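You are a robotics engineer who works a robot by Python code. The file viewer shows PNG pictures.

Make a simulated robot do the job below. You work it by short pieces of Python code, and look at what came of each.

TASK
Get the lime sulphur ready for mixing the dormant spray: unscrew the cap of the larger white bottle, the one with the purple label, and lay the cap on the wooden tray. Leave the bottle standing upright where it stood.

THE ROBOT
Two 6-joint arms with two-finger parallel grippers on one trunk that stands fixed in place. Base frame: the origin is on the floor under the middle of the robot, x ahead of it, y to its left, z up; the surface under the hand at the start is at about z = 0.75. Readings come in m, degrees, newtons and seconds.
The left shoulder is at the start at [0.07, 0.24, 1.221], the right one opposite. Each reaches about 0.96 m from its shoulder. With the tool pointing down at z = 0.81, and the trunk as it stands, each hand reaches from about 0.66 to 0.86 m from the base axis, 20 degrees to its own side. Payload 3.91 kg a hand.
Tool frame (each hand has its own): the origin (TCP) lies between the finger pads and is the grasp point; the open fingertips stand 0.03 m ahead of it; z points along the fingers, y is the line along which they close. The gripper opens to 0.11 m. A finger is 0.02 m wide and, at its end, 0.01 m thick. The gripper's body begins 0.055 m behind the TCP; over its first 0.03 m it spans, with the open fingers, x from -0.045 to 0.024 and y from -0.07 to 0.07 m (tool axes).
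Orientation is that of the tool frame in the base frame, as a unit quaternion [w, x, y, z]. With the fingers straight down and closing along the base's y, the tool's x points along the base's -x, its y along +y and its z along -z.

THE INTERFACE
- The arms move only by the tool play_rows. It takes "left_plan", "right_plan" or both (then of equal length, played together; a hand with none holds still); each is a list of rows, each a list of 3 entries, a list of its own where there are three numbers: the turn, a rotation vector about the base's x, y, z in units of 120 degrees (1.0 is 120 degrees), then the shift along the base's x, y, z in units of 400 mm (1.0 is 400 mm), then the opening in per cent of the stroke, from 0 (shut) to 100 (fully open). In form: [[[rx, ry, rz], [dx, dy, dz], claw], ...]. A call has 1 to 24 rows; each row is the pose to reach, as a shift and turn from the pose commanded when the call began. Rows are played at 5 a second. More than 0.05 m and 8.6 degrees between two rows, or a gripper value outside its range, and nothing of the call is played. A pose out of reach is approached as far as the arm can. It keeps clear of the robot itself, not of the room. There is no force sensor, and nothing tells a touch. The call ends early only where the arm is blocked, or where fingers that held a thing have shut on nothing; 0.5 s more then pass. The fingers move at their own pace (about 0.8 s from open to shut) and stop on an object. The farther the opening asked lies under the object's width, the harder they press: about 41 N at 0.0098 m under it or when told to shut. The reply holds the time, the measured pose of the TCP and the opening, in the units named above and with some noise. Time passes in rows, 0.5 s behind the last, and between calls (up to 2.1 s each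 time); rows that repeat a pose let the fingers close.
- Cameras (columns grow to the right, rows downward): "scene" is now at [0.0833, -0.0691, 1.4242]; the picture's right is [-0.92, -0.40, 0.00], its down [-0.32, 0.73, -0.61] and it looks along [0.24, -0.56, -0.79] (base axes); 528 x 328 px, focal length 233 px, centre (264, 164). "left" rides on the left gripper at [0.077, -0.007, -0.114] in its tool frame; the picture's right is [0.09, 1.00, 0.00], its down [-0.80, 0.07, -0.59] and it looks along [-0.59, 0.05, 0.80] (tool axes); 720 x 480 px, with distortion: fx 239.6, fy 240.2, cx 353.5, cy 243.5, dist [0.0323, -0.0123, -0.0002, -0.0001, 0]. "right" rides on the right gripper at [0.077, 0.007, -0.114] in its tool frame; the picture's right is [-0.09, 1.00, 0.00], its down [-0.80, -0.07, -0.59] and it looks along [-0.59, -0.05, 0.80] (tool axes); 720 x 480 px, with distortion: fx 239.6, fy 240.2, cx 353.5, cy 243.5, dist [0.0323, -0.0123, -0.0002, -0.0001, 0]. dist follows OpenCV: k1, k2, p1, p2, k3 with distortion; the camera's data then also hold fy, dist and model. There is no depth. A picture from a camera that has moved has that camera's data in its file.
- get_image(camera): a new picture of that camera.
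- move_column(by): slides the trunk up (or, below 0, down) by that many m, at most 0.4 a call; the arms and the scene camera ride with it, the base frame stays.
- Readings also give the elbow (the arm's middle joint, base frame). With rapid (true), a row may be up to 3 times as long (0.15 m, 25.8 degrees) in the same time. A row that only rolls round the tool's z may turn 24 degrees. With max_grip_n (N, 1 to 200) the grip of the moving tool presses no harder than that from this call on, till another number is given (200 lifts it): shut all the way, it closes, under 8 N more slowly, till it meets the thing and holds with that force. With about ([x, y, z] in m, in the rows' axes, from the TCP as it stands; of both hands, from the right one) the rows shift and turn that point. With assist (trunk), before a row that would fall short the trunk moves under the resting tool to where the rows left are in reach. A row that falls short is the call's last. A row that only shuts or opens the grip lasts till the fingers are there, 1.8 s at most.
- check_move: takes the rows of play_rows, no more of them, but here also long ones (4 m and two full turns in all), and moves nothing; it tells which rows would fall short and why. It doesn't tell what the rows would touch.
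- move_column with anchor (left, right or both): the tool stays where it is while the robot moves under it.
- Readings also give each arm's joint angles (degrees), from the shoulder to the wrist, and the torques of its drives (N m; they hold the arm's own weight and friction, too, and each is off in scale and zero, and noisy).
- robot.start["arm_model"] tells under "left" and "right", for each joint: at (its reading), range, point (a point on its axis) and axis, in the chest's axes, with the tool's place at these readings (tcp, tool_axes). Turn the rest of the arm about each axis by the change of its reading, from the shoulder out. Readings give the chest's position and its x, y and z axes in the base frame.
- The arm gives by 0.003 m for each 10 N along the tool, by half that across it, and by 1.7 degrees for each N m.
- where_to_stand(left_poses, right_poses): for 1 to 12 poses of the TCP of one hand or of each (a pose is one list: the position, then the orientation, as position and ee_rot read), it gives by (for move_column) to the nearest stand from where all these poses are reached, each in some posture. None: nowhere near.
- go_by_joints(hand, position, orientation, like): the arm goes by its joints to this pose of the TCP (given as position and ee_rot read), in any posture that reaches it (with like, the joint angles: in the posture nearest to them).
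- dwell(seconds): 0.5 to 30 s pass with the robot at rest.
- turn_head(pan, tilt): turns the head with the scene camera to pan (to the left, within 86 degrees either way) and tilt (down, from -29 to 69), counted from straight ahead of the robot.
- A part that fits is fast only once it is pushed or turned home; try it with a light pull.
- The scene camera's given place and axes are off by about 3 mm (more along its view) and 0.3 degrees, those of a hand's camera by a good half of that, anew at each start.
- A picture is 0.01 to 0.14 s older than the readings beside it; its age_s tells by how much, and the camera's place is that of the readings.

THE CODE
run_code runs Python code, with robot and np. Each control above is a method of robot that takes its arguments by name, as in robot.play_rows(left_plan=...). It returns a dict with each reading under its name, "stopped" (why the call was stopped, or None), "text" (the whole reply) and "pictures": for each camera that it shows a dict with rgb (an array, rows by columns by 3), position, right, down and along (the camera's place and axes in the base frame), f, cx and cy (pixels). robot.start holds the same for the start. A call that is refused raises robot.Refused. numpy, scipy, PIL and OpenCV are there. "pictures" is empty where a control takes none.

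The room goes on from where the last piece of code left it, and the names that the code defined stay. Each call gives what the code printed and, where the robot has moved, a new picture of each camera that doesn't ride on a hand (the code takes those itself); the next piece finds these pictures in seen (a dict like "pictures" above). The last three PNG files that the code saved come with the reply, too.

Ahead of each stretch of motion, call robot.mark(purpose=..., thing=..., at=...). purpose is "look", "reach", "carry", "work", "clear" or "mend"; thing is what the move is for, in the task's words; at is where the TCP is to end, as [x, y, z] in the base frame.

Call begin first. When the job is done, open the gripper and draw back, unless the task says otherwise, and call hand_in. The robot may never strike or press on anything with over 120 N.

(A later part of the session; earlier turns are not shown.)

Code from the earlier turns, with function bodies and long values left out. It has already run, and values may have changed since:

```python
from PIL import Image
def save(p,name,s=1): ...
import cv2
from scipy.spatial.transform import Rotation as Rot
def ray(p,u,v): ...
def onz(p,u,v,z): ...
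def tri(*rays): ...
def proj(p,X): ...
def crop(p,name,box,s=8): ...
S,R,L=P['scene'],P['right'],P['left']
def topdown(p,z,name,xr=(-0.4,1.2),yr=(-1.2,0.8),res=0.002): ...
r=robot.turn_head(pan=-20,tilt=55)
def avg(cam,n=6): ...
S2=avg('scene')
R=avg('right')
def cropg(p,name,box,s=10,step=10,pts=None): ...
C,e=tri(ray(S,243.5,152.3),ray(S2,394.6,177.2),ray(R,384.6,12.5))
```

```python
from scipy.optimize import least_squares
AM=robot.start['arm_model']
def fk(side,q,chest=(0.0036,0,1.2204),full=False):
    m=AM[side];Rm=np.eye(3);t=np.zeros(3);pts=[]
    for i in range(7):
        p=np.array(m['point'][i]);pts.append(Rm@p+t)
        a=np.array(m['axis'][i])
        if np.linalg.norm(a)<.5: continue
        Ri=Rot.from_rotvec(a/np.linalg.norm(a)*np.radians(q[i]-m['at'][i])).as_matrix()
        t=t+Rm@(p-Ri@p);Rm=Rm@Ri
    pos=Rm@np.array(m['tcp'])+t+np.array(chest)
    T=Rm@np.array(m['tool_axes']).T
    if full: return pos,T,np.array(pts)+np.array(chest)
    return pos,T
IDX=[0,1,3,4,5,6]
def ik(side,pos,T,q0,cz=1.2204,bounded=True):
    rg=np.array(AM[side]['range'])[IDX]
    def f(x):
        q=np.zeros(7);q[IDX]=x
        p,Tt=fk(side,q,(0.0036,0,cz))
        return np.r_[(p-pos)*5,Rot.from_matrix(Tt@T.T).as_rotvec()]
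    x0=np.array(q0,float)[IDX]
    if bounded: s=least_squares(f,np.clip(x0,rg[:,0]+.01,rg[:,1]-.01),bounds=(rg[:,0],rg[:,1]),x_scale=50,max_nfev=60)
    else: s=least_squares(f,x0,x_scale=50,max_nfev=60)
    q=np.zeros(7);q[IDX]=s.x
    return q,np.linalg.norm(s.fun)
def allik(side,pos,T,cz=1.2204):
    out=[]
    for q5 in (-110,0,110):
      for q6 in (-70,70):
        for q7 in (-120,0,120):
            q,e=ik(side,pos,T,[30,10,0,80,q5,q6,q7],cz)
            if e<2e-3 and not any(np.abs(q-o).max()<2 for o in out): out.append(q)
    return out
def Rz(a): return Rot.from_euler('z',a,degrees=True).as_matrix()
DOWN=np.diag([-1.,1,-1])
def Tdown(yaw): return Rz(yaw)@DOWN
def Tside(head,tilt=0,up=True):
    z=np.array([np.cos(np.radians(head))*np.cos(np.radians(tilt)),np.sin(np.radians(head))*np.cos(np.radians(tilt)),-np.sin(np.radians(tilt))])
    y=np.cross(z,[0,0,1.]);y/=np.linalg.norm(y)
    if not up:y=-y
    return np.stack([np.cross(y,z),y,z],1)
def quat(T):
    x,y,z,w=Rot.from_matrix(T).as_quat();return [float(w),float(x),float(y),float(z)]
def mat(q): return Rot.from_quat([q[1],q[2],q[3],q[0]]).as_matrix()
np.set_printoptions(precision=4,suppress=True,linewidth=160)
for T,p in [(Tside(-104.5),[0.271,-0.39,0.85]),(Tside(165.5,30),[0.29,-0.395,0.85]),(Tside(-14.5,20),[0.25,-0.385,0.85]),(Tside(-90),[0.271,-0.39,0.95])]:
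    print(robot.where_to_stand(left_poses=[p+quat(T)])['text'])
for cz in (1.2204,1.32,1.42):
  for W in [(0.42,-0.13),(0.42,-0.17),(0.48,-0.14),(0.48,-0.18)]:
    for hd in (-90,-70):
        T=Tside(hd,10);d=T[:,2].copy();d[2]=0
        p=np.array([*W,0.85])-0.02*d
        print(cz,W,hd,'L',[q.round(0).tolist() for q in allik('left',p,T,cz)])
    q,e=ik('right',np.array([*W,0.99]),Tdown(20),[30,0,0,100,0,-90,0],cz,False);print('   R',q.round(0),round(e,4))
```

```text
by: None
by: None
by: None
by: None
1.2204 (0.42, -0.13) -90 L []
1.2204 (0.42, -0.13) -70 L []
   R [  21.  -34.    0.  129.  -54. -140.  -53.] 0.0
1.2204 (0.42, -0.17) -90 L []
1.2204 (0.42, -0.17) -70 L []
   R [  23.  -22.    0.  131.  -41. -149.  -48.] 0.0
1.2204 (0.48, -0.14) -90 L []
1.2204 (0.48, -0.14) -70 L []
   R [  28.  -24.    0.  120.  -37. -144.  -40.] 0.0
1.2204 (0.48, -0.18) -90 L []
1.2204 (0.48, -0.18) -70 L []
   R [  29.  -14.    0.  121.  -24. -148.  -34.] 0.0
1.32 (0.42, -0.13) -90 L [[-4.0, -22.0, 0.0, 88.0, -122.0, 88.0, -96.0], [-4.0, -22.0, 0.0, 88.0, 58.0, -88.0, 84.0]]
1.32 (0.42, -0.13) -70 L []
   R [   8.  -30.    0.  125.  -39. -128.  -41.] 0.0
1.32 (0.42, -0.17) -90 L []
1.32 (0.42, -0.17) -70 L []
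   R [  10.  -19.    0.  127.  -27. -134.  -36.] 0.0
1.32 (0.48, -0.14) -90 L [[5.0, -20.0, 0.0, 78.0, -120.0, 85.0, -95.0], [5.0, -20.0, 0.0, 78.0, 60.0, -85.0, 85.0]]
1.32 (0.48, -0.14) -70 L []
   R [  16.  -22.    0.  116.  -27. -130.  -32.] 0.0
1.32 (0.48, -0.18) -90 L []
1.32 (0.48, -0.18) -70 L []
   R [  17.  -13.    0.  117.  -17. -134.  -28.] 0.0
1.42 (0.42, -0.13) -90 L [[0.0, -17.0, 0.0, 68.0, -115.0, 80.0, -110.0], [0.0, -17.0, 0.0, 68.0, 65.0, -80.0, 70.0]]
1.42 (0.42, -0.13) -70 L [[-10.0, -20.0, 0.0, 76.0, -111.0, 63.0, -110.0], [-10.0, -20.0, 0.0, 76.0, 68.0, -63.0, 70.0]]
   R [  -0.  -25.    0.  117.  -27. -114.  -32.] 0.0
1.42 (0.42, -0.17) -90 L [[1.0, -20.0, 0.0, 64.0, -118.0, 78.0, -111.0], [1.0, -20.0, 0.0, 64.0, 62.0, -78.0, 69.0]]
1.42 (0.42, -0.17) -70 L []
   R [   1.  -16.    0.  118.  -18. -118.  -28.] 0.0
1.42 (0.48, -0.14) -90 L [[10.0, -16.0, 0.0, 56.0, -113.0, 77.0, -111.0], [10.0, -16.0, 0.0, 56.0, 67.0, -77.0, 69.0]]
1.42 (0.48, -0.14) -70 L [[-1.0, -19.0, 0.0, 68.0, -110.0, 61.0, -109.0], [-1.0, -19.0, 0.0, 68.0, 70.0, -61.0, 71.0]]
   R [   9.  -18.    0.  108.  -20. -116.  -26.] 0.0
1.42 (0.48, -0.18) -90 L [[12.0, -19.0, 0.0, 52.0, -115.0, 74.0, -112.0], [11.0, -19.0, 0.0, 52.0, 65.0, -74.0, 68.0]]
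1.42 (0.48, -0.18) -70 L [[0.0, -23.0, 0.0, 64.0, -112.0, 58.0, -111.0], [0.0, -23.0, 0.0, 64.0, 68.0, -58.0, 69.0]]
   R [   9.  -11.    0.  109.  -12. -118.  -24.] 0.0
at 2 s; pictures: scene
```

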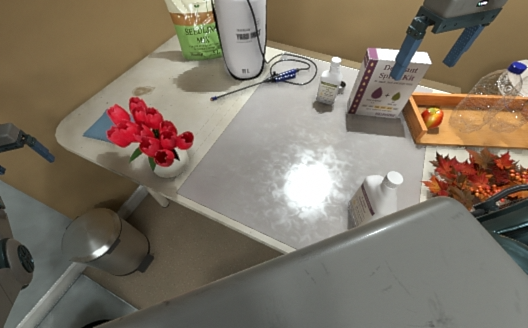

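```python
# analytic arm: q1,q2,q4 from the wrist centre, and the wrist bend
L1=np.linalg.norm(np.array(AM['left']['point'][3])-AM['left']['point'][1]);L2=np.linalg.norm(np.array(AM['left']['point'][5])-AM['left']['point'][3]);print(L1,L2)
for side in ('left','right'):
    print(fk(side,np.zeros(7),(0,0,0),True))
for cz in (1.10,1.16,1.2204,1.28,1.32,1.38,1.44):
    print(cz,'home',[q.round(0).tolist() for q in [ik('right',np.array([0.271,-0.39,0.99]),Tdown(0),q0,cz,False)[0] for q0 in ([8,100,0,124,-58,80,-151],)]],
      'tray',ik('right',np.array([0.42,-0.85,0.80]),Tdown(0),[8,60,0,80,-58,80,-151],cz,False)[0].round(0))
for cz in (1.38,1.44):
  print(cz)
  for x in (0.30,0.36,0.42,0.48,0.54):
    for y in (-0.12,-0.16,-0.20,-0.25,-0.3,-0.35):
        q,e=ik('right',np.array([x,y,0.99]),Tdown(0),[0,0,0,120,-170,110,-151],cz,False)
        print('  ',x,y,q.round(0),round(e,3))
```

```text
0.41050042630915745 0.36055486406370946
(array([ 0.0694,  0.2401, -0.9592]), array([[-1.    , -0.0001,  0.0026],
       [-0.0001,  1.    , -0.0004],
       [-0.0026, -0.0004, -1.    ]]), array([[ 0.0668,  0.1663,  0.0008],
       [ 0.0668,  0.2405,  0.0008],
       [ 0.0671,  0.2404, -0.1222],
       [ 0.0878,  0.2403, -0.4092],
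       [ 0.0682,  0.2403, -0.5245],
       [ 0.0689,  0.2401, -0.7692],
       [ 0.0691,  0.2401, -0.8242]]))
(array([ 0.0692, -0.24  , -0.9589]), array([[-1.    , -0.0001,  0.0025],
       [-0.0001,  1.    , -0.0003],
       [-0.0025, -0.0003, -1.    ]]), array([[ 0.0668, -0.1653,  0.0009],
       [ 0.0668, -0.2395,  0.001 ],
       [ 0.0671, -0.2395, -0.1219],
       [ 0.0878, -0.2397, -0.4089],
       [ 0.0681, -0.2397, -0.524 ],
       [ 0.0687, -0.2398, -0.7689],
       [ 0.0688, -0.2398, -0.8239]]))
1.1 home [[20.0, 90.0, 0.0, 146.0, -72.0, 106.0, -122.0]] tray [  21.   70.    0.   51. -119.   94. -216.]
1.16 home [[5.0, 90.0, 0.0, 148.0, -86.0, 99.0, -122.0]] tray [  21.   65.    0.   46. -122.   89. -219.]
1.2204 home [[-11.0, 90.0, 0.0, 148.0, -99.0, 90.0, -122.0]] tray [  23.   60.    0.   38. -127.   84. -223.]
1.28 home [[-26.0, 90.0, 0.0, 145.0, -112.0, 80.0, -122.0]] tray [  31.   55.    0.   24. -134.   76. -230.]
1.32 home [[-35.0, 90.0, 0.0, 142.0, -118.0, 72.0, -122.0]] tray [  42.   52.    0.    6. -141.   66. -238.]
1.38 home [[-35.0, 71.0, 0.0, 137.0, -128.0, 79.0, -135.0]] tray [  37.   49.    0.    6. -137.   58. -238.]
1.44 home [[-31.0, 52.0, 0.0, 130.0, -138.0, 87.0, -149.0]] tray [  32.   46.    0.    6. -135.   50. -237.]
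1.38
   0.3 -0.12 [ -20.  -47.    0.  136. -225.  103. -213.] 0.0
   0.3 -0.16 [ -16.  -31.    0.  138. -213.  116. -205.] 0.0
   0.3 -0.2 [ -13.  -15.    0.  139. -198.  125. -194.] 0.0
   0.3 -0.25 [ -13.    4.    0.  140. -175.  127. -176.] 0.0
   0.3 -0.3 [ -14.   23.    0.  139. -153.  121. -160.] 0.0
   0.3 -0.35 [ -19.   43.    0.  137. -137.  107. -149.] 0.0
   0.36 -0.12 [  -8.  -37.    0.  129. -220.  113. -204.] 0.0
   0.36 -0.16 [  -5.  -25.    0.  131. -209.  121. -198.] 0.0
   0.36 -0.2 [  -4.  -12.    0.  132. -195.  127. -190.] 0.0
   0.36 -0.25 [  -4.    3.    0.  132. -176.  129. -177.] 0.0
   0.36 -0.3 [  -5.   19.    0.  131. -157.  124. -165.] 0.0
   0.36 -0.35 [  -7.   34.    0.  129. -142.  115. -157.] 0.0
   0.42 -0.12 [   2.  -29.    0.  120. -213.  118. -196.] 0.0
   0.42 -0.16 [   3.  -20.    0.  122. -204.  123. -192.] 0.0
   0.42 -0.2 [   4.  -10.    0.  123. -192.  127. -187.] 0.0
   0.42 -0.25 [   5.    3.    0.  123. -177.  128. -178.] 0.0
   0.42 -0.3 [   4.   15.    0.  122. -162.  125. -170.] 0.0
   0.42 -0.35 [   3.   27.    0.  121. -149.  120. -165.] 0.0
   0.48 -0.12 [  11.  -23.    0.  111. -207.  120. -189.] 0.0
   0.48 -0.16 [  12.  -16.    0.  112. -199.  123. -187.] 0.0
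   0.48 -0.2 [  12.   -8.    0.  113. -190.  125. -184.] 0.0
   0.48 -0.25 [  12.    2.    0.  114. -177.  126. -179.] 0.0
   0.48 -0.3 [  12.   12.    0.  113. -166.  124. -174.] 0.0
   0.48 -0.35 [  11.   22.    0.  111. -155.  121. -171.] 0.0
   0.54 -0.12 [  19.  -19.    0.  100. -201.  119. -184.] 0.0
   0.54 -0.16 [  19.  -13.    0.  102. -194.  121. -183.] 0.0
   0.54 -0.2 [  19.   -7.    0.  103. -187.  122. -182.] 0.0
   0.54 -0.25 [  19.    2.    0.  103. -178.  123. -180.] 0.0
   0.54 -0.3 [  19.   10.    0.  103. -169.  122. -177.] 0.0
   0.54 -0.35 [  19.   18.    0.  101. -161.  120. -176.] 0.0
1.44
   0.3 -0.12 [ -22.  -37.    0.  129. -215.  100. -203.] 0.0
   0.3 -0.16 [ -20.  -25.    0.  131. -205.  108. -197.] 0.0
   0.3 -0.2 [ -18.  -13.    0.  132. -193.  114. -189.] 0.0
   0.3 -0.25 [ -18.    3.    0.  133. -176.  115. -178.] 0.0
   0.3 -0.3 [ -19.   19.    0.  132. -161.  111. -166.] 0.0
   0.3 -0.35 [ -21.   35.    0.  130. -147.  102. -158.] 0.0
   0.36 -0.12 [ -11.  -31.    0.  123. -212.  107. -197.] 0.0
   0.36 -0.16 [ -10.  -21.    0.  124. -202.  112. -192.] 0.0
   0.36 -0.2 [  -9.  -10.    0.  125. -192.  116. -187.] 0.0
   0.36 -0.25 [  -8.    3.    0.  126. -177.  117. -178.] 0.0
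   0.36 -0.3 [  -9.   16.    0.  125. -163.  114. -170.] 0.0
   0.36 -0.35 [ -11.   29.    0.  123. -150.  108. -164.] 0.0
   0.42 -0.12 [  -2.  -25.    0.  114. -207.  111. -191.] 0.0
   0.42 -0.16 [  -1.  -17.    0.  116. -199.  114. -188.] 0.0
   0.42 -0.2 [  -0.   -9.    0.  117. -190.  117. -184.] 0.0
   0.42 -0.25 [   0.    2.    0.  117. -177.  118. -179.] 0.0
   0.42 -0.3 [  -0.   13.    0.  117. -165.  116. -174.] 0.0
   0.42 -0.35 [  -1.   24.    0.  115. -155.  112. -170.] 0.0
   0.48 -0.12 [   7.  -21.    0.  105. -202.  112. -186.] 0.0
   0.48 -0.16 [   8.  -14.    0.  107. -195.  114. -184.] 0.0
   0.48 -0.2 [   8.   -7.    0.  108. -188.  116. -182.] 0.0
   0.48 -0.25 [   8.    2.    0.  108. -178.  116. -179.] 0.0
   0.48 -0.3 [   8.   11.    0.  107. -168.  115. -176.] 0.0
   0.48 -0.35 [   7.   19.    0.  106. -159.  112. -174.] 0.0
   0.54 -0.12 [  16.  -17.    0.   95. -198.  111. -182.] 0.0
   0.54 -0.16 [  16.  -12.    0.   97. -192.  112. -181.] 0.0
   0.54 -0.2 [  16.   -6.    0.   98. -186.  114. -181.] 0.0
   0.54 -0.25 [  16.    2.    0.   98. -178.  114. -180.] 0.0
   0.54 -0.3 [  16.    9.    0.   97. -171.  113. -179.] 0.0
   0.54 -0.35 [  16.   16.    0.   96. -163.  111. -178.] 0.0
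at 2 s; pictures: none, as the robot has not moved
```

```python
def pose(p,T): return [float(v) for v in p]+quat(T)
for W in [(0.42,-0.14),(0.45,-0.14),(0.48,-0.14),(0.45,-0.16),(0.48,-0.17),(0.52,-0.14),(0.52,-0.18),(0.56,-0.18)]:
    o=[]
    for hd in (-90,-75):
        T=Tside(hd,10);d=Tside(hd,0)[:,2]
        o.append(robot.where_to_stand(left_poses=[pose(np.array([*W,0.85])-0.025*d,T)])['by'])
    rr=robot.where_to_stand(right_poses=[pose([*W,0.98],Tdown(y)) for y in (-160,-80,0,80,150)])['by']
    print(W,'L',o,'R',rr)
print('home',robot.where_to_stand(right_poses=[pose([0.271,-0.39,0.98],Tdown(-100))])['text'])
print('home+',robot.where_to_stand(right_poses=[pose([0.271,-0.39,1.05],Tdown(-100))])['text'])
print('tray',robot.where_to_stand(right_poses=[pose([0.42,-0.85,0.79],Tdown(0))])['text'])
```

```text
(0.42, -0.14) L [None, None] R None
(0.45, -0.14) L [None, None] R None
(0.48, -0.14) L [-0.7, None] R None
(0.45, -0.16) L [None, None] R None
(0.48, -0.17) L [None, None] R None
(0.52, -0.14) L [-0.7, None] R None
(0.52, -0.18) L [None, None] R 0.2
(0.56, -0.18) L [-0.7, None] R 0.2
home by: 0.2
home+ by: -0.2
tray by: -0.2
at 2 s; pictures: scene
```

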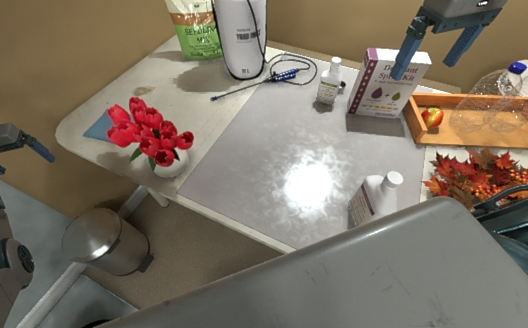

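```python
import time
t0=time.time()
ys=(0.0,-0.04,-0.08,-0.10,-0.12,-0.14,-0.16,-0.18,-0.2,-0.24)
print('ys',ys)
for x in (0.36,0.42,0.48,0.54,0.60,0.66,0.72):
    print('R',x,[robot.where_to_stand(right_poses=[pose([x,y,0.98],Tdown(-160))])['by'] for y in ys])
print(time.time()-t0)
for x in (0.36,0.42,0.48,0.54,0.60,0.66):
    T=Tside(-90,0)
    print('L',x,[robot.where_to_stand(left_poses=[pose(np.array([x,y,0.87])-0.03*T[:,2],T)])['by'] for y in ys])
print(time.time()-t0)
```

```text
ys (0.0, -0.04, -0.08, -0.1, -0.12, -0.14, -0.16, -0.18, -0.2, -0.24)
R 0.36 [None, None, None, None, None, None, None, None, None, None]
R 0.42 [None, None, None, None, None, None, None, None, None, None]
R 0.48 [None, None, None, None, None, None, None, None, None, None]
R 0.54 [None, None, None, None, None, None, 0.2, 0.2, 0.2, 0.2]
R 0.6 [None, None, None, None, None, 0.2, 0.2, 0.2, 0.2, 0.2]
R 0.66 [None, None, 0.2, 0.2, 0.2, 0.2, 0.2, 0.2, 0.2, 0.2]
R 0.72 [None, 0.1, 0.1, 0.1, 0.1, 0.1, 0.1, 0.1, 0.1, 0.1]
5.893918037414551
L 0.36 [0.0, 0.0, 0.2, -0.7, None, None, None, None, None, None]
L 0.42 [0.0, 0.0, -0.6, -0.7, -0.7, None, None, None, None, None]
L 0.48 [0.0, 0.0, 0.1, -0.6, -0.7, -0.7, None, None, None, None]
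L 0.54 [0.0, 0.0, 0.0, -0.5, -0.5, -0.6, -0.7, None, None, None]
L 0.6 [-0.1, -0.1, -0.1, -0.3, -0.4, -0.5, -0.6, -0.7, -0.7, None]
L 0.66 [-0.2, -0.2, -0.2, -0.2, -0.3, -0.3, -0.4, -0.4, -0.6, None]
11.091604232788086
at 2 s; pictures: scene
```

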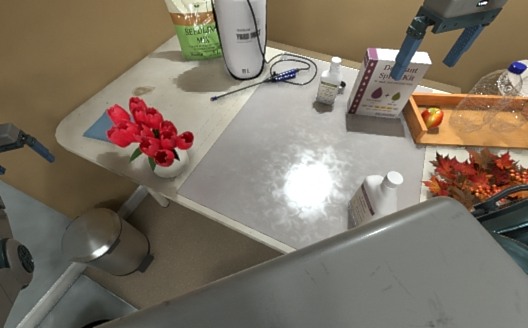

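```python
def reach0(side,q):
    p,T=fk(side,q)
    # chest leans slightly
    Rc=np.array(robot.start['chest axes']).T;c=np.array([0.0036,0,1.2204])
    p=Rc@(p-c)+c;T=Rc@T
    by=robot.where_to_stand(**{side+'_poses':[pose(p,T)]})['by']
    return by is not None and abs(by)<1e-6
for side in ('left','right'):
  for q4 in (60,100):
    o=[]
    for q1 in (-20,-10,0,10,20,30,40,50,60,70):
        lo,hi=-24,0
        if not reach0(side,[q1,0,0,q4,20,-40,0]): o.append(None);continue
        for _ in range(6):
            m=(lo+hi)/2
            if reach0(side,[q1,m,0,q4,20,-40,0]): hi=m
            else: lo=m
        o.append((q1,round(hi,1)))
    print(side,q4,o)
print([ (q6,reach0('right',[20,10,0,90,0,q6,0])) for q6 in (-108,-110,-112,-113,-114,-115,-116)])
r=robot.check_move(left_plan=[[[0,0,0],[0,-0.5,0],100],[[0,0,0],[0,-1.0,0],100],[[0,0,0],[0,-1.5,0],100]]);print(r['text']);print(r.keys())
```

```text
left 60 [None, None, None, None, None, None, None, None, (60, -23.6), None]
left 100 [(-20, -12.4), (-10, -12.8), (0, -13.1), (10, -12.8), (20, -12.0), (30, -15.0), (40, -18.8), (50, -21.8), (60, -23.6), (70, -23.6)]
right 60 [None, None, None, None, None, None, None, None, (60, -23.6), None]
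right 100 [(-20, -12.4), (-10, -12.8), (0, -12.8), (10, -12.4), (20, -12.0), (30, -15.0), (40, -18.4), (50, -21.4), (60, -23.6), (70, -23.6)]
[(-108, True), (-110, True), (-112, True), (-113, True), (-114, True), (-115, True), (-116, False)]
left hand would fall short: row 1, 2, 3 (row 1: joint 5 at its end (1 is at the shoulder); short by 0.172 m and 0.0 degrees; no clear posture reaches the last pose from here; with assist the robot looks for a place from which the rows are in reach)
dict_keys(['stopped', 'text', 'left hand would fall short', 'pictures'])
at 2 s; pictures: scene
```

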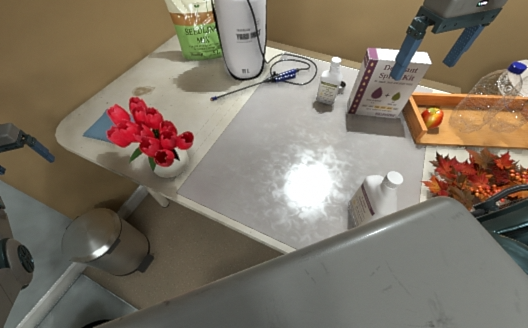

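```python
cz=1.41
q0=np.array(robot.start['right_joint angles'])
qa=q0.copy()
for c in np.linspace(1.2204,cz,6):
    qa,e=ik('right',np.array([0.3805,-0.431,1.1956]),Tdown(0),qa,c);print(round(c,3),qa.round(0),round(e,4))
for p in ([0.271,-0.39,0.985],[0.271,-0.39,1.0],[0.271,-0.39,1.03],[0.271,-0.39,1.05],[0.285,-0.39,1.06],[0.295,-0.39,1.075]):
    qb,e=ik('right',np.array(p),Tdown(65),[-30,55,0,130,-135,85,155],cz);print(p,qb.round(0),round(e,4))
for s in np.linspace(0,1,11):
    p,T,pts=fk('right',qa+(qb-qa)*s,(0.0036,0,cz),True);print(p,T[:,2],'elbow',pts[3])
```

```text
1.22 [   8.  122.    0.  124.  -59.   80. -151.] 0.0
1.258 [   6.  116.    0.  126.  -65.   80. -147.] 0.0
1.296 [   4.  109.    0.  128.  -72.   81. -144.] 0.0
1.334 [   1.  103.    0.  129.  -79.   82. -141.] 0.0
1.372 [  -4.   99.    0.  130.  -85.   81. -140.] 0.0
1.41 [ -11.  100.    0.  130.  -89.   75. -139.] 0.0
[0.271, -0.39, 0.985] [ -32.   58.    0.  133. -134.   85.  151.] 0.0
[0.271, -0.39, 1.0] [ -33.   63.    0.  135. -131.   84.  154.] 0.0
[0.271, -0.39, 1.03] [ -36.   77.    0.  138. -126.   75.  164.] 0.0
[0.271, -0.39, 1.05] [ -40.   89.    0.  140. -123.   67.  172.] 0.0177
[0.285, -0.39, 1.06] [ -37.   90.    0.  139. -120.   67.  171.] 0.0054
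[0.295, -0.39, 1.075] [ -33.   90.    0.  140. -116.   70.  169.] 0.0064
[ 0.3805 -0.431   1.1956] [ 0.  0. -1.] elbow [ 0.1043 -0.6427  1.4797]
[ 0.3739 -0.4281  1.1805] [-0.004  -0.0067 -1.    ] elbow [ 0.1052 -0.644   1.4713]
[ 0.3669 -0.4248  1.166 ] [-0.007  -0.0119 -0.9999] elbow [ 0.1055 -0.6451  1.4628]
[ 0.3593 -0.4213  1.1522] [-0.0091 -0.0156 -0.9998] elbow [ 0.1052 -0.6461  1.4545]
[ 0.3513 -0.4175  1.139 ] [-0.0104 -0.0179 -0.9998] elbow [ 0.1043 -0.647   1.4462]
[ 0.3428 -0.4133  1.1264] [-0.0108 -0.0188 -0.9998] elbow [ 0.1029 -0.6477  1.438 ]
[ 0.334  -0.409   1.1146] [-0.0105 -0.0183 -0.9998] elbow [ 0.1008 -0.6483  1.43  ]
[ 0.3249 -0.4044  1.1035] [-0.0094 -0.0165 -0.9998] elbow [ 0.0982 -0.6488  1.4222]
[ 0.3154 -0.3996  1.0931] [-0.0078 -0.0133 -0.9999] elbow [ 0.0951 -0.6492  1.4146]
[ 0.3056 -0.3945  1.0835] [-0.0055 -0.0089 -1.    ] elbow [ 0.0914 -0.6494  1.4073]
[ 0.2956 -0.3893  1.0746] [-0.0026 -0.0033 -1.    ] elbow [ 0.0872 -0.6494  1.4003]
at 2 s; pictures: none, as the robot has not moved
```

```python
robot.mark(purpose="reach",thing="cap of the larger white bottle with the purple label",at=[0.271,-0.39,0.997])
r=robot.move_column(by=0.21,anchor='both');print(r['text'])
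if r['stopped'] is None and r['chest position'][2]>1.42:
    pre=np.array([0.277,-0.391,1.053])
    qb,e=ik('right',pre,Tdown(68),[-30,55,0,130,-135,85,155],r['chest position'][2]);print(qb,e)
    r=robot.go_by_joints(hand='right',position=pre.tolist(),orientation=quat(Tdown(68)),like=qb.tolist());print(r['text'])
    R2=avg('right');S3=avg('scene');save(R2,'right.png',2);save(S3,'scene2.png',3)
```

```text
t: 5.2
left_position: [0.6852, 0.463, 0.9086]
left_ee_rot: [-0.002, 0.001, 1.0, 0.002]
left_opening: 0.11
left_joint angles: [40.4, 19.0, 0.0, 43.1, 14.4, -85.3, -13.8]
left_joint torques: [24.07, 5.78, -0.72, 7.12, -0.16, -0.1, -0.03]
left_elbow: [0.3385, 0.3761, 1.1494]
right_position: [0.3839, -0.4317, 1.1918]
right_ee_rot: [-0.001, 0.001, 1.0, 0.001]
right_opening: 0.11
right_joint angles: [-17.0, 103.4, 0.0, 129.5, -91.0, 68.4, -138.3]
right_joint torques: [7.23, 17.54, -0.6, 0.47, -0.12, 0.01, 0.05]
right_elbow: [0.1178, -0.6406, 1.5173]
trunk travel left (down, up): [-0.926, 0.014]
chest position: [0.003, -0.0004, 1.4304]
chest axes: [[1.0, 0.0, -0.0028], [0.0, 1.0, 0.0006], [0.0028, -0.0006, 1.0]]
head pan, tilt: [-20.1, 55.1]
[ -34.2312   75.0837    0.      137.7945 -124.8895   77.3665  159.1839] 6.421700618005668e-10
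t: 12.3
left_position: [0.6852, 0.4631, 0.909]
left_ee_rot: [-0.002, 0.001, 1.0, 0.002]
left_opening: 0.11
left_joint angles: [40.5, 19.0, 0.0, 43.1, 14.4, -85.3, -13.8]
left_joint torques: [23.84, 6.88, -0.68, 7.99, -0.08, -0.18, 0.06]
left_elbow: [0.3385, 0.3761, 1.1494]
right_position: [0.2764, -0.3907, 1.0524]
right_ee_rot: [-0.001, -0.559, 0.829, 0.001]
right_opening: 0.11
right_joint angles: [-34.9, 76.3, 0.0, 138.2, -124.8, 76.4, 160.3]
right_joint torques: [2.41, 13.79, -0.54, 5.57, -0.03, 0.02, 0.02]
right_elbow: [0.0315, -0.6382, 1.3397]
trunk travel left (down, up): [-0.926, 0.014]
chest position: [0.0026, -0.0002, 1.43]
chest axes: [[1.0, 0.0, -0.0025], [0.0, 1.0, 0.0005], [0.0025, -0.0005, 1.0]]
head pan, tilt: [-20.1, 55.1]
at 12 s; pictures: scene, right.png, scene2.png
```

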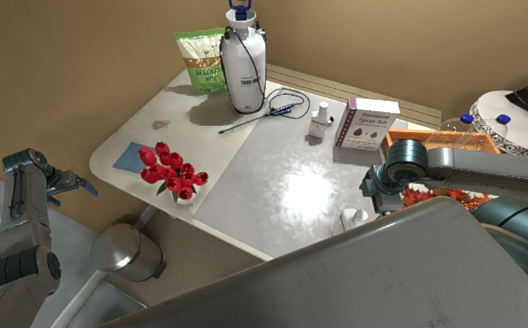

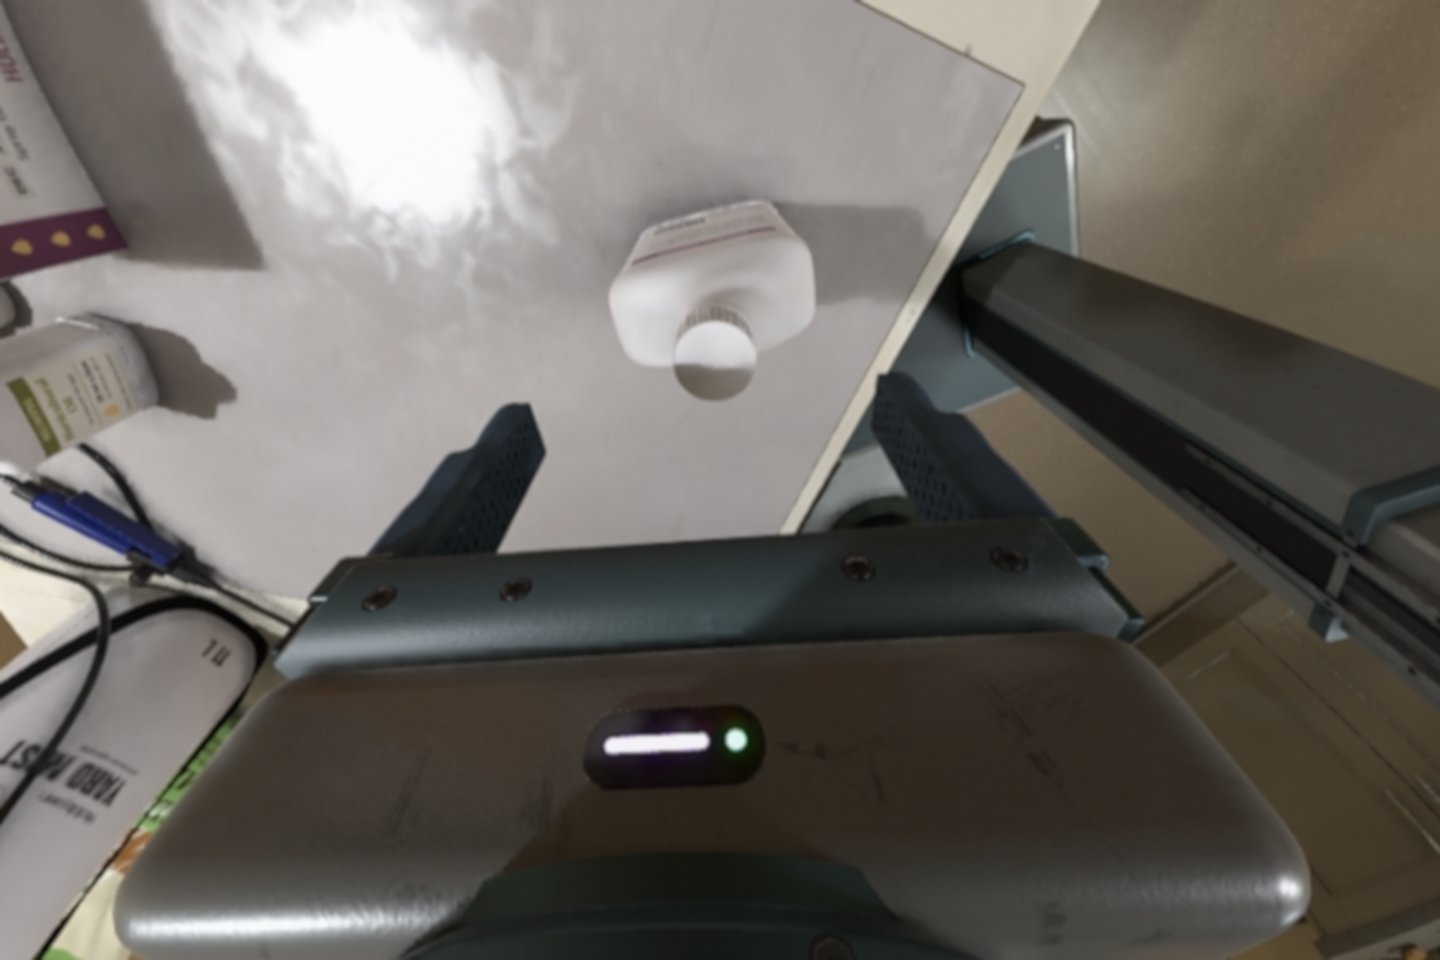

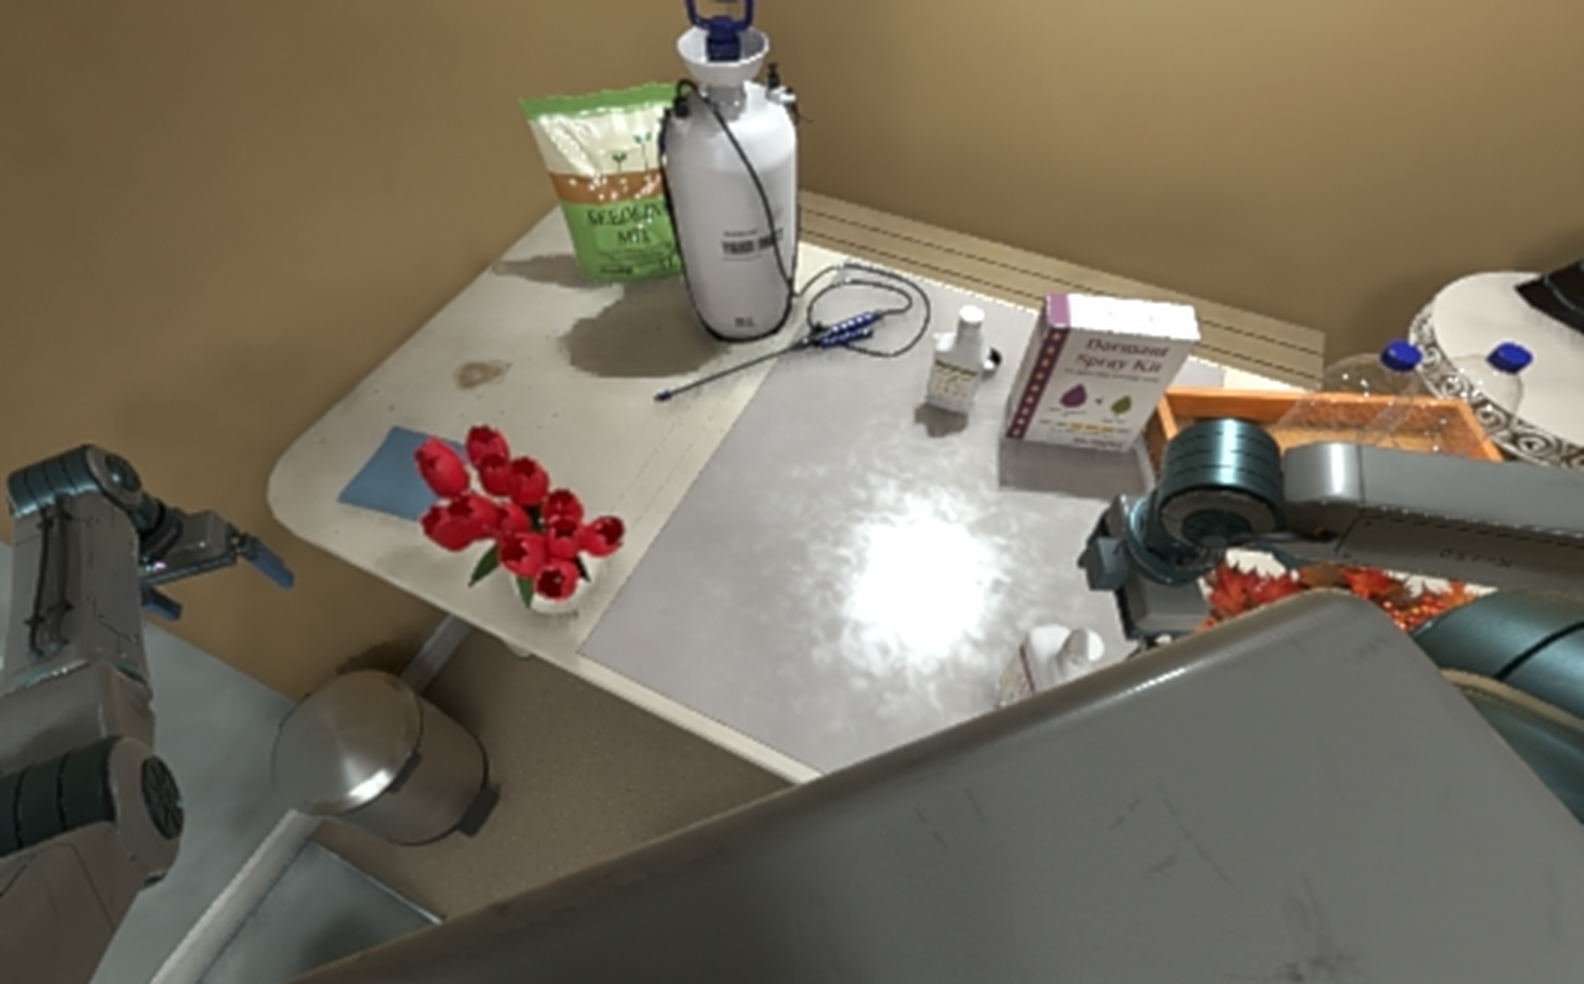

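```python
print({k:v for k,v in R2.items() if k!='rgb'})
cropg(R2,'a.png',(295,90,420,210),8)
cropg(R2,'b.png',(327,143,390,206),15,5)
print(tri(ray(R,384.6,12.5),ray(R2,357,180)))
print(tri(ray(S,243.5,152.3),ray(S2,394.6,177.2),ray(R,384.6,12.5),ray(R2,357,180)))
```

```text
{'position': array([ 0.242 , -0.4598,  1.1666]), 'right': array([-0.8904,  0.4552,  0.0044]), 'down': array([0.3685, 0.715 , 0.5941]), 'along': array([ 0.2672,  0.5305, -0.8044]), 'f': 239.6, 'cx': 353.5, 'cy': 243.5, 'fy': 240.2, 'dist': array([ 0.0323, -0.0123, -0.0002, -0.0001,  0.    ]), 'model': 'radial', 'age_s': 0.022}
(array([ 0.2712, -0.3907,  0.9802]), [np.float64(0.0019756830205913635), np.float64(0.0019756830205914094)])
(array([ 0.2734, -0.3905,  0.9829]), [np.float64(0.003056335959788016), np.float64(0.0030144071326200727), np.float64(0.0034460696858780353), np.float64(0.002836994138731875)])
at 12 s; pictures: a.png, b.png
```

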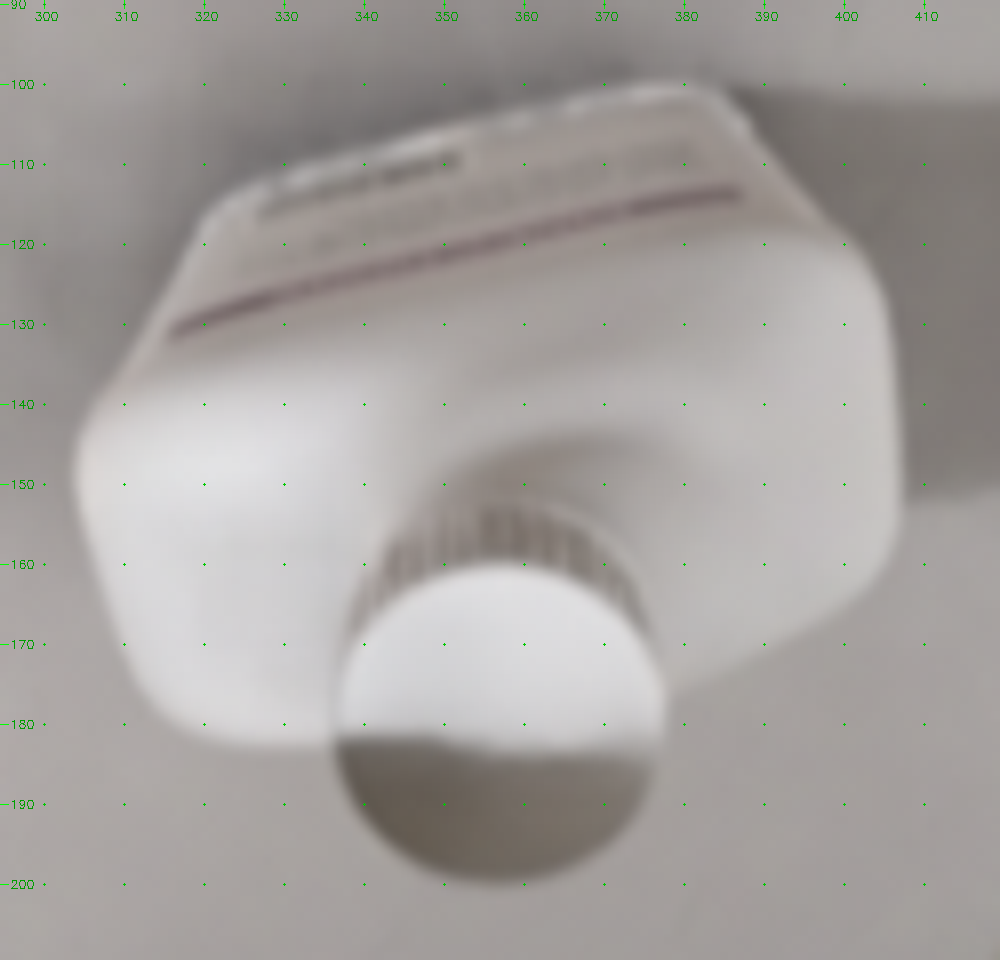

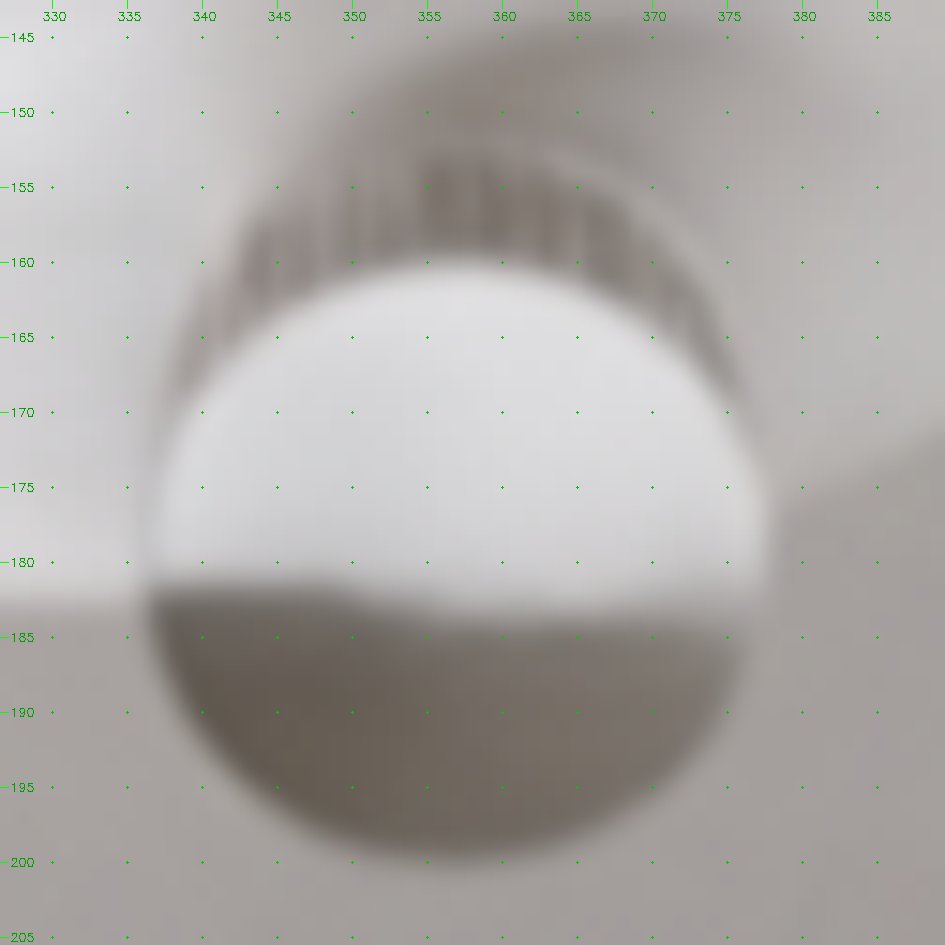

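```python
def state(n=6):
    rs=[robot.get_image(camera='scene') for _ in range(n)]
    return rs
rr=robot.get_image(camera='right');print(rr['text'])
tp=np.array(r['right_position']);TT=mat(r['right_ee_rot'])
pts=np.array([[x,y,z] for x in(-.01,.01) for y in (-.055,.055,-.065,.065) for z in (0.03,)]+[[x,y,z] for x in(-.01,.01) for y in (-.055,.055) for z in (0.02,0.01,0,-0.01,-0.02)])
W=pts@TT.T+tp
print(np.c_[pts[:8],proj(R2,W[:8])])
g=dict(R2);g['rgb']=(255*(R['rgb']/255.)**0.6).astype('u1')
cropg(g,'a.png',(215,190,295,280),11,5,W);cropg(g,'b.png',(420,175,500,265),11,5,W)
```

```text
taken
[[ -0.01    -0.055    0.03   277.9081 227.0468]
 [ -0.01     0.055    0.03   435.077  214.9033]
 [ -0.01    -0.065    0.03   264.0337 228.0901]
 [ -0.01     0.065    0.03   450.0283 213.7179]
 [  0.01    -0.055    0.03   269.4688 201.4401]
 [  0.01     0.055    0.03   438.7417 187.3826]
 [  0.01    -0.065    0.03   254.5517 202.6119]
 [  0.01     0.065    0.03   454.8993 185.97  ]]
at 12 s; pictures: a.png, b.png
```

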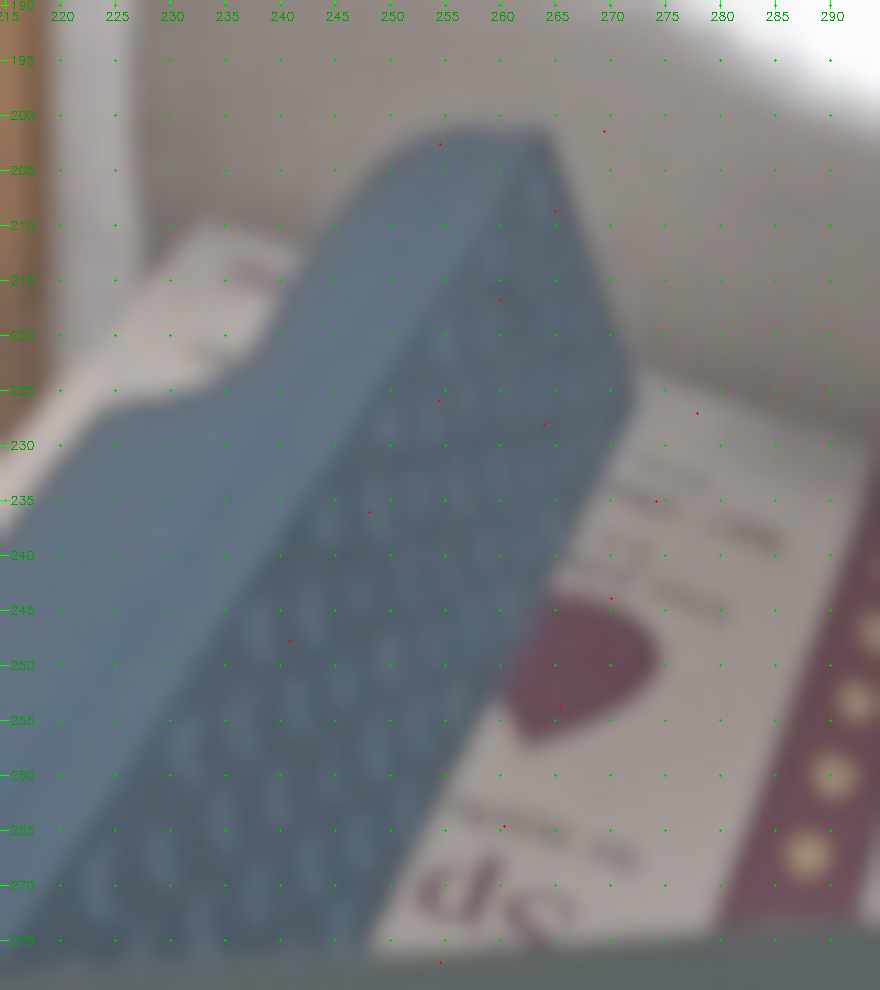

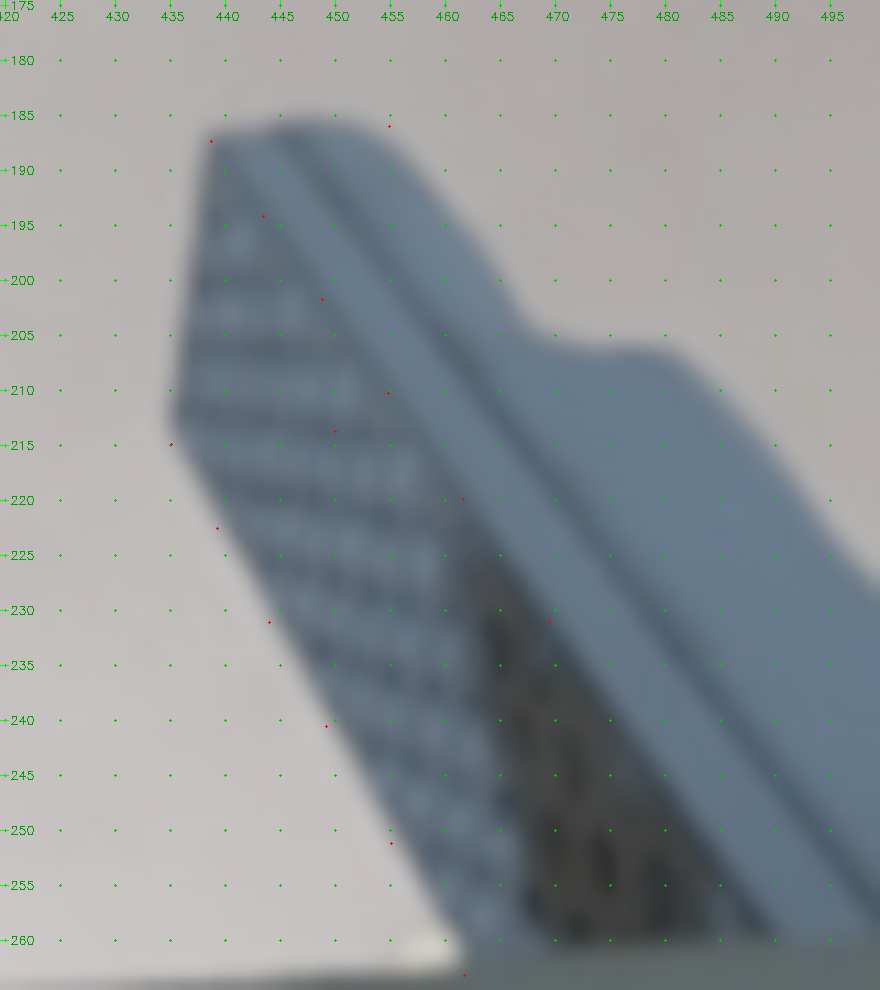

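```python
def corr(p,d):
    q=dict(p);M=np.stack([p['right'],p['down'],p['along']],1)
    q['position']=p['position']+M@d[:3];M2=M@Rot.from_rotvec(d[3:]).as_matrix()
    q['right'],q['down'],q['along']=M2.T;return q
tips=np.array([[264.2,201.3],[272.6,226.5],[438.3,186.3],[434.8,213.8]])
rimR=[(367.2,13),(401.8,11),(382,36.7),(371,0),(398.7,0),(390,34.5),(396,28.5)]
rimR2=[(336.2,181),(377.9,179),(357,159.8),(356.5,200.3),(343,195.3),(371,194.5),(370.5,165),(343.3,165)]
rimS2=[(386.7,175.5),(402.7,179),(393,170.5),(397,184)]
def res(x):
    dR,dS,h,c,rad=x[:6],x[6:12],x[12],x[13:16],x[16]
    o=[dR[:3]/0.0018,dR[3:]/0.003,dS[:3]/np.array([.003,.003,.006]),dS[3:]/0.0052,[(h-0.0555)/0.001]]
    Wt=np.array([[.01,-h,.03],[-.01,-h,.03],[.01,h,.03],[-.01,h,.03]])@TT.T+tp
    o.append(((proj(corr(R2,dR),Wt)-tips)/0.5).ravel())
    for p,d,rim,s in ((R,dR,rimR,0.0007),(R2,dR,rimR2,0.0005),(S2,dS,rimS2,0.0012)):
        pc=corr(p,d);o.append([(np.linalg.norm(onz(pc,*uv,c[2])-c)-rad)/s for uv in rim])
    o.append((proj(corr(S,dS),c)[0]-[243.5,152.3])/0.6)
    return np.concatenate([np.ravel(a) for a in o])
x0=np.r_[np.zeros(12),0.055,0.272,-0.39,0.982,0.017]
s=least_squares(res,x0,x_scale=0.001);print(s.x,np.sqrt(np.diag(np.linalg.inv(s.jac.T@s.jac)))[12:],s.cost)
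dR,dS=s.x[:6],s.x[6:12];C=s.x[13:16];rad=s.x[16]
R2c=corr(R2,dR)
def circ(c,r,n=60): a=np.linspace(0,2*np.pi,n,endpoint=False);return np.array(c)+r*np.c_[np.cos(a),np.sin(a),0*a]
cropg(R2c,'b.png',(327,143,390,206),15,5,np.r_[circ(C,rad),circ(C-[0,0,0.018],rad)])
print('table',tri(ray(R2c,128/2,247/2),ray(corr(R,dR),607/2,465/2)), tri(ray(R2c,263/2,269/2),ray(corr(R,dR),638/2,415/2),ray(corr(S2,dS),1037/3,393/3)))
```

```text
[ 0.002  -0.      0.0017 -0.0018 -0.0007 -0.0008  0.0009  0.0034  0.0049 -0.0062  0.0011 -0.0018  0.0561  0.2724 -0.3882  0.9761  0.017 ] [0.0004 0.0003 0.0006 0.0015 0.0002] 6.877466475007781
table (array([ 0.6604, -0.5895,  0.7619]), [np.float64(0.00046458547491471134), np.float64(0.0004645854749147592)]) (array([ 0.5956, -0.5368,  0.7443]), [np.float64(0.0032427320381447087), np.float64(0.0022766395817397076), np.float64(0.005088073646947454)])
at 12 s; pictures: b.png
```

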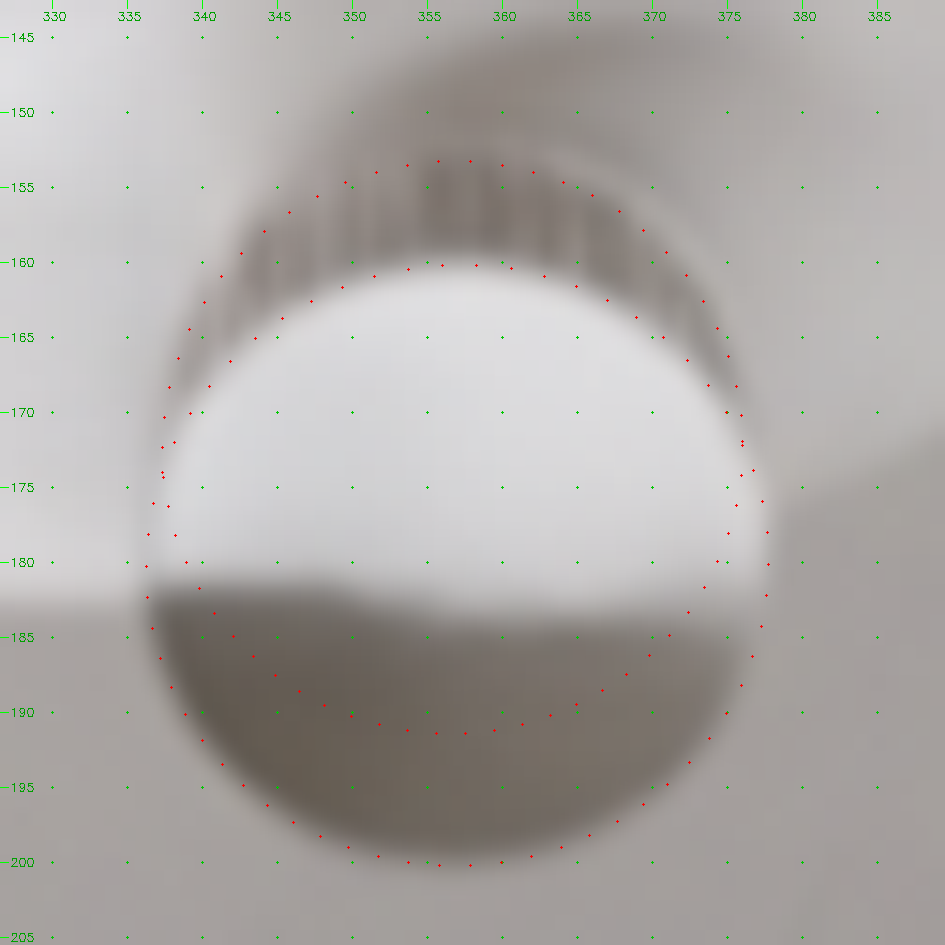

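```python
cmd={'p':pre.copy(),'yaw':68.0}
def rows(way):
    return [[[0,0,float(y-cmd['yaw'])/120],((np.array(p)-cmd['p'])/0.4).tolist(),float(c)] for p,y,c in way]
def play(way,**k):
    r=robot.play_rows(right_plan=rows(way),**k)
    cmd['p']=np.array(way[-1][0],float);cmd['yaw']=float(way[-1][1])
    print('stopped',r['stopped'],'t',r['t'])
    for k in r:
        if k.startswith('right') or k=='chest position' or 'short' in k: print(' ',k,r[k])
    return r
def ease(n): s=np.arange(1,n+1)/n;return s*s*(3-2*s)
G=np.array([0.2727,-0.3884,0.9893])
way=[(cmd['p']+(G-cmd['p'])*s,68,100-50*s) for s in ease(6)]
print(robot.check_move(right_plan=rows(way))['text'])
r=play(way);print(r['text'])
R3=avg('right');R3c=corr(R3,dR)
cropg(R3c,'b.png',(295,140,420,260),8,10,np.r_[circ(C,rad),circ(C-[0,0,0.018],rad)]);save(R3,'right.png',2)
```

```text
every row is in reach
stopped None t 14.0
  right_position [0.2739, -0.3897, 0.9896]
  right_ee_rot [-0.001, -0.559, 0.829, 0.004]
  right_opening 0.055
  right_joint angles [-31.4, 54.0, 0.0, 131.8, -136.0, 86.9, 144.6]
  right_joint torques [0.67, 11.95, -0.8, 6.09, -0.17, 0.16, -0.06]
  right_elbow [-0.0374, -0.5729, 1.2132]
  right joints allow a turn about the tool's z of [20.0, -310.0]
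  chest position [0.0044, -0.0006, 1.4304]
t: 14.0
left_position: [0.6852, 0.4632, 0.909]
left_ee_rot: [-0.002, 0.001, 1.0, 0.002]
left_opening: 0.11
left_joint angles: [40.5, 19.0, 0.0, 43.0, 14.4, -85.3, -13.8]
left_joint torques: [24.04, 6.3, -0.86, 7.75, -0.14, -0.22, 0.07]
left_elbow: [0.3385, 0.3761, 1.1494]
right_position: [0.2739, -0.3897, 0.9896]
right_ee_rot: [-0.001, -0.559, 0.829, 0.004]
right_opening: 0.055
right_joint angles: [-31.4, 54.0, 0.0, 131.8, -136.0, 86.9, 144.6]
right_joint torques: [0.67, 11.95, -0.8, 6.09, -0.17, 0.16, -0.06]
right_elbow: [-0.0374, -0.5729, 1.2132]
right joints allow a turn about the tool's z of: [20.0, -310.0]
trunk travel left (down, up): [-0.926, 0.014]
chest position: [0.0044, -0.0006, 1.4304]
chest axes: [[1.0, 0.0, -0.0023], [0.0, 1.0, 0.0004], [0.0023, -0.0004, 1.0]]
head pan, tilt: [-20.1, 55.1]
at 14 s; pictures: scene, b.png, right.png
```

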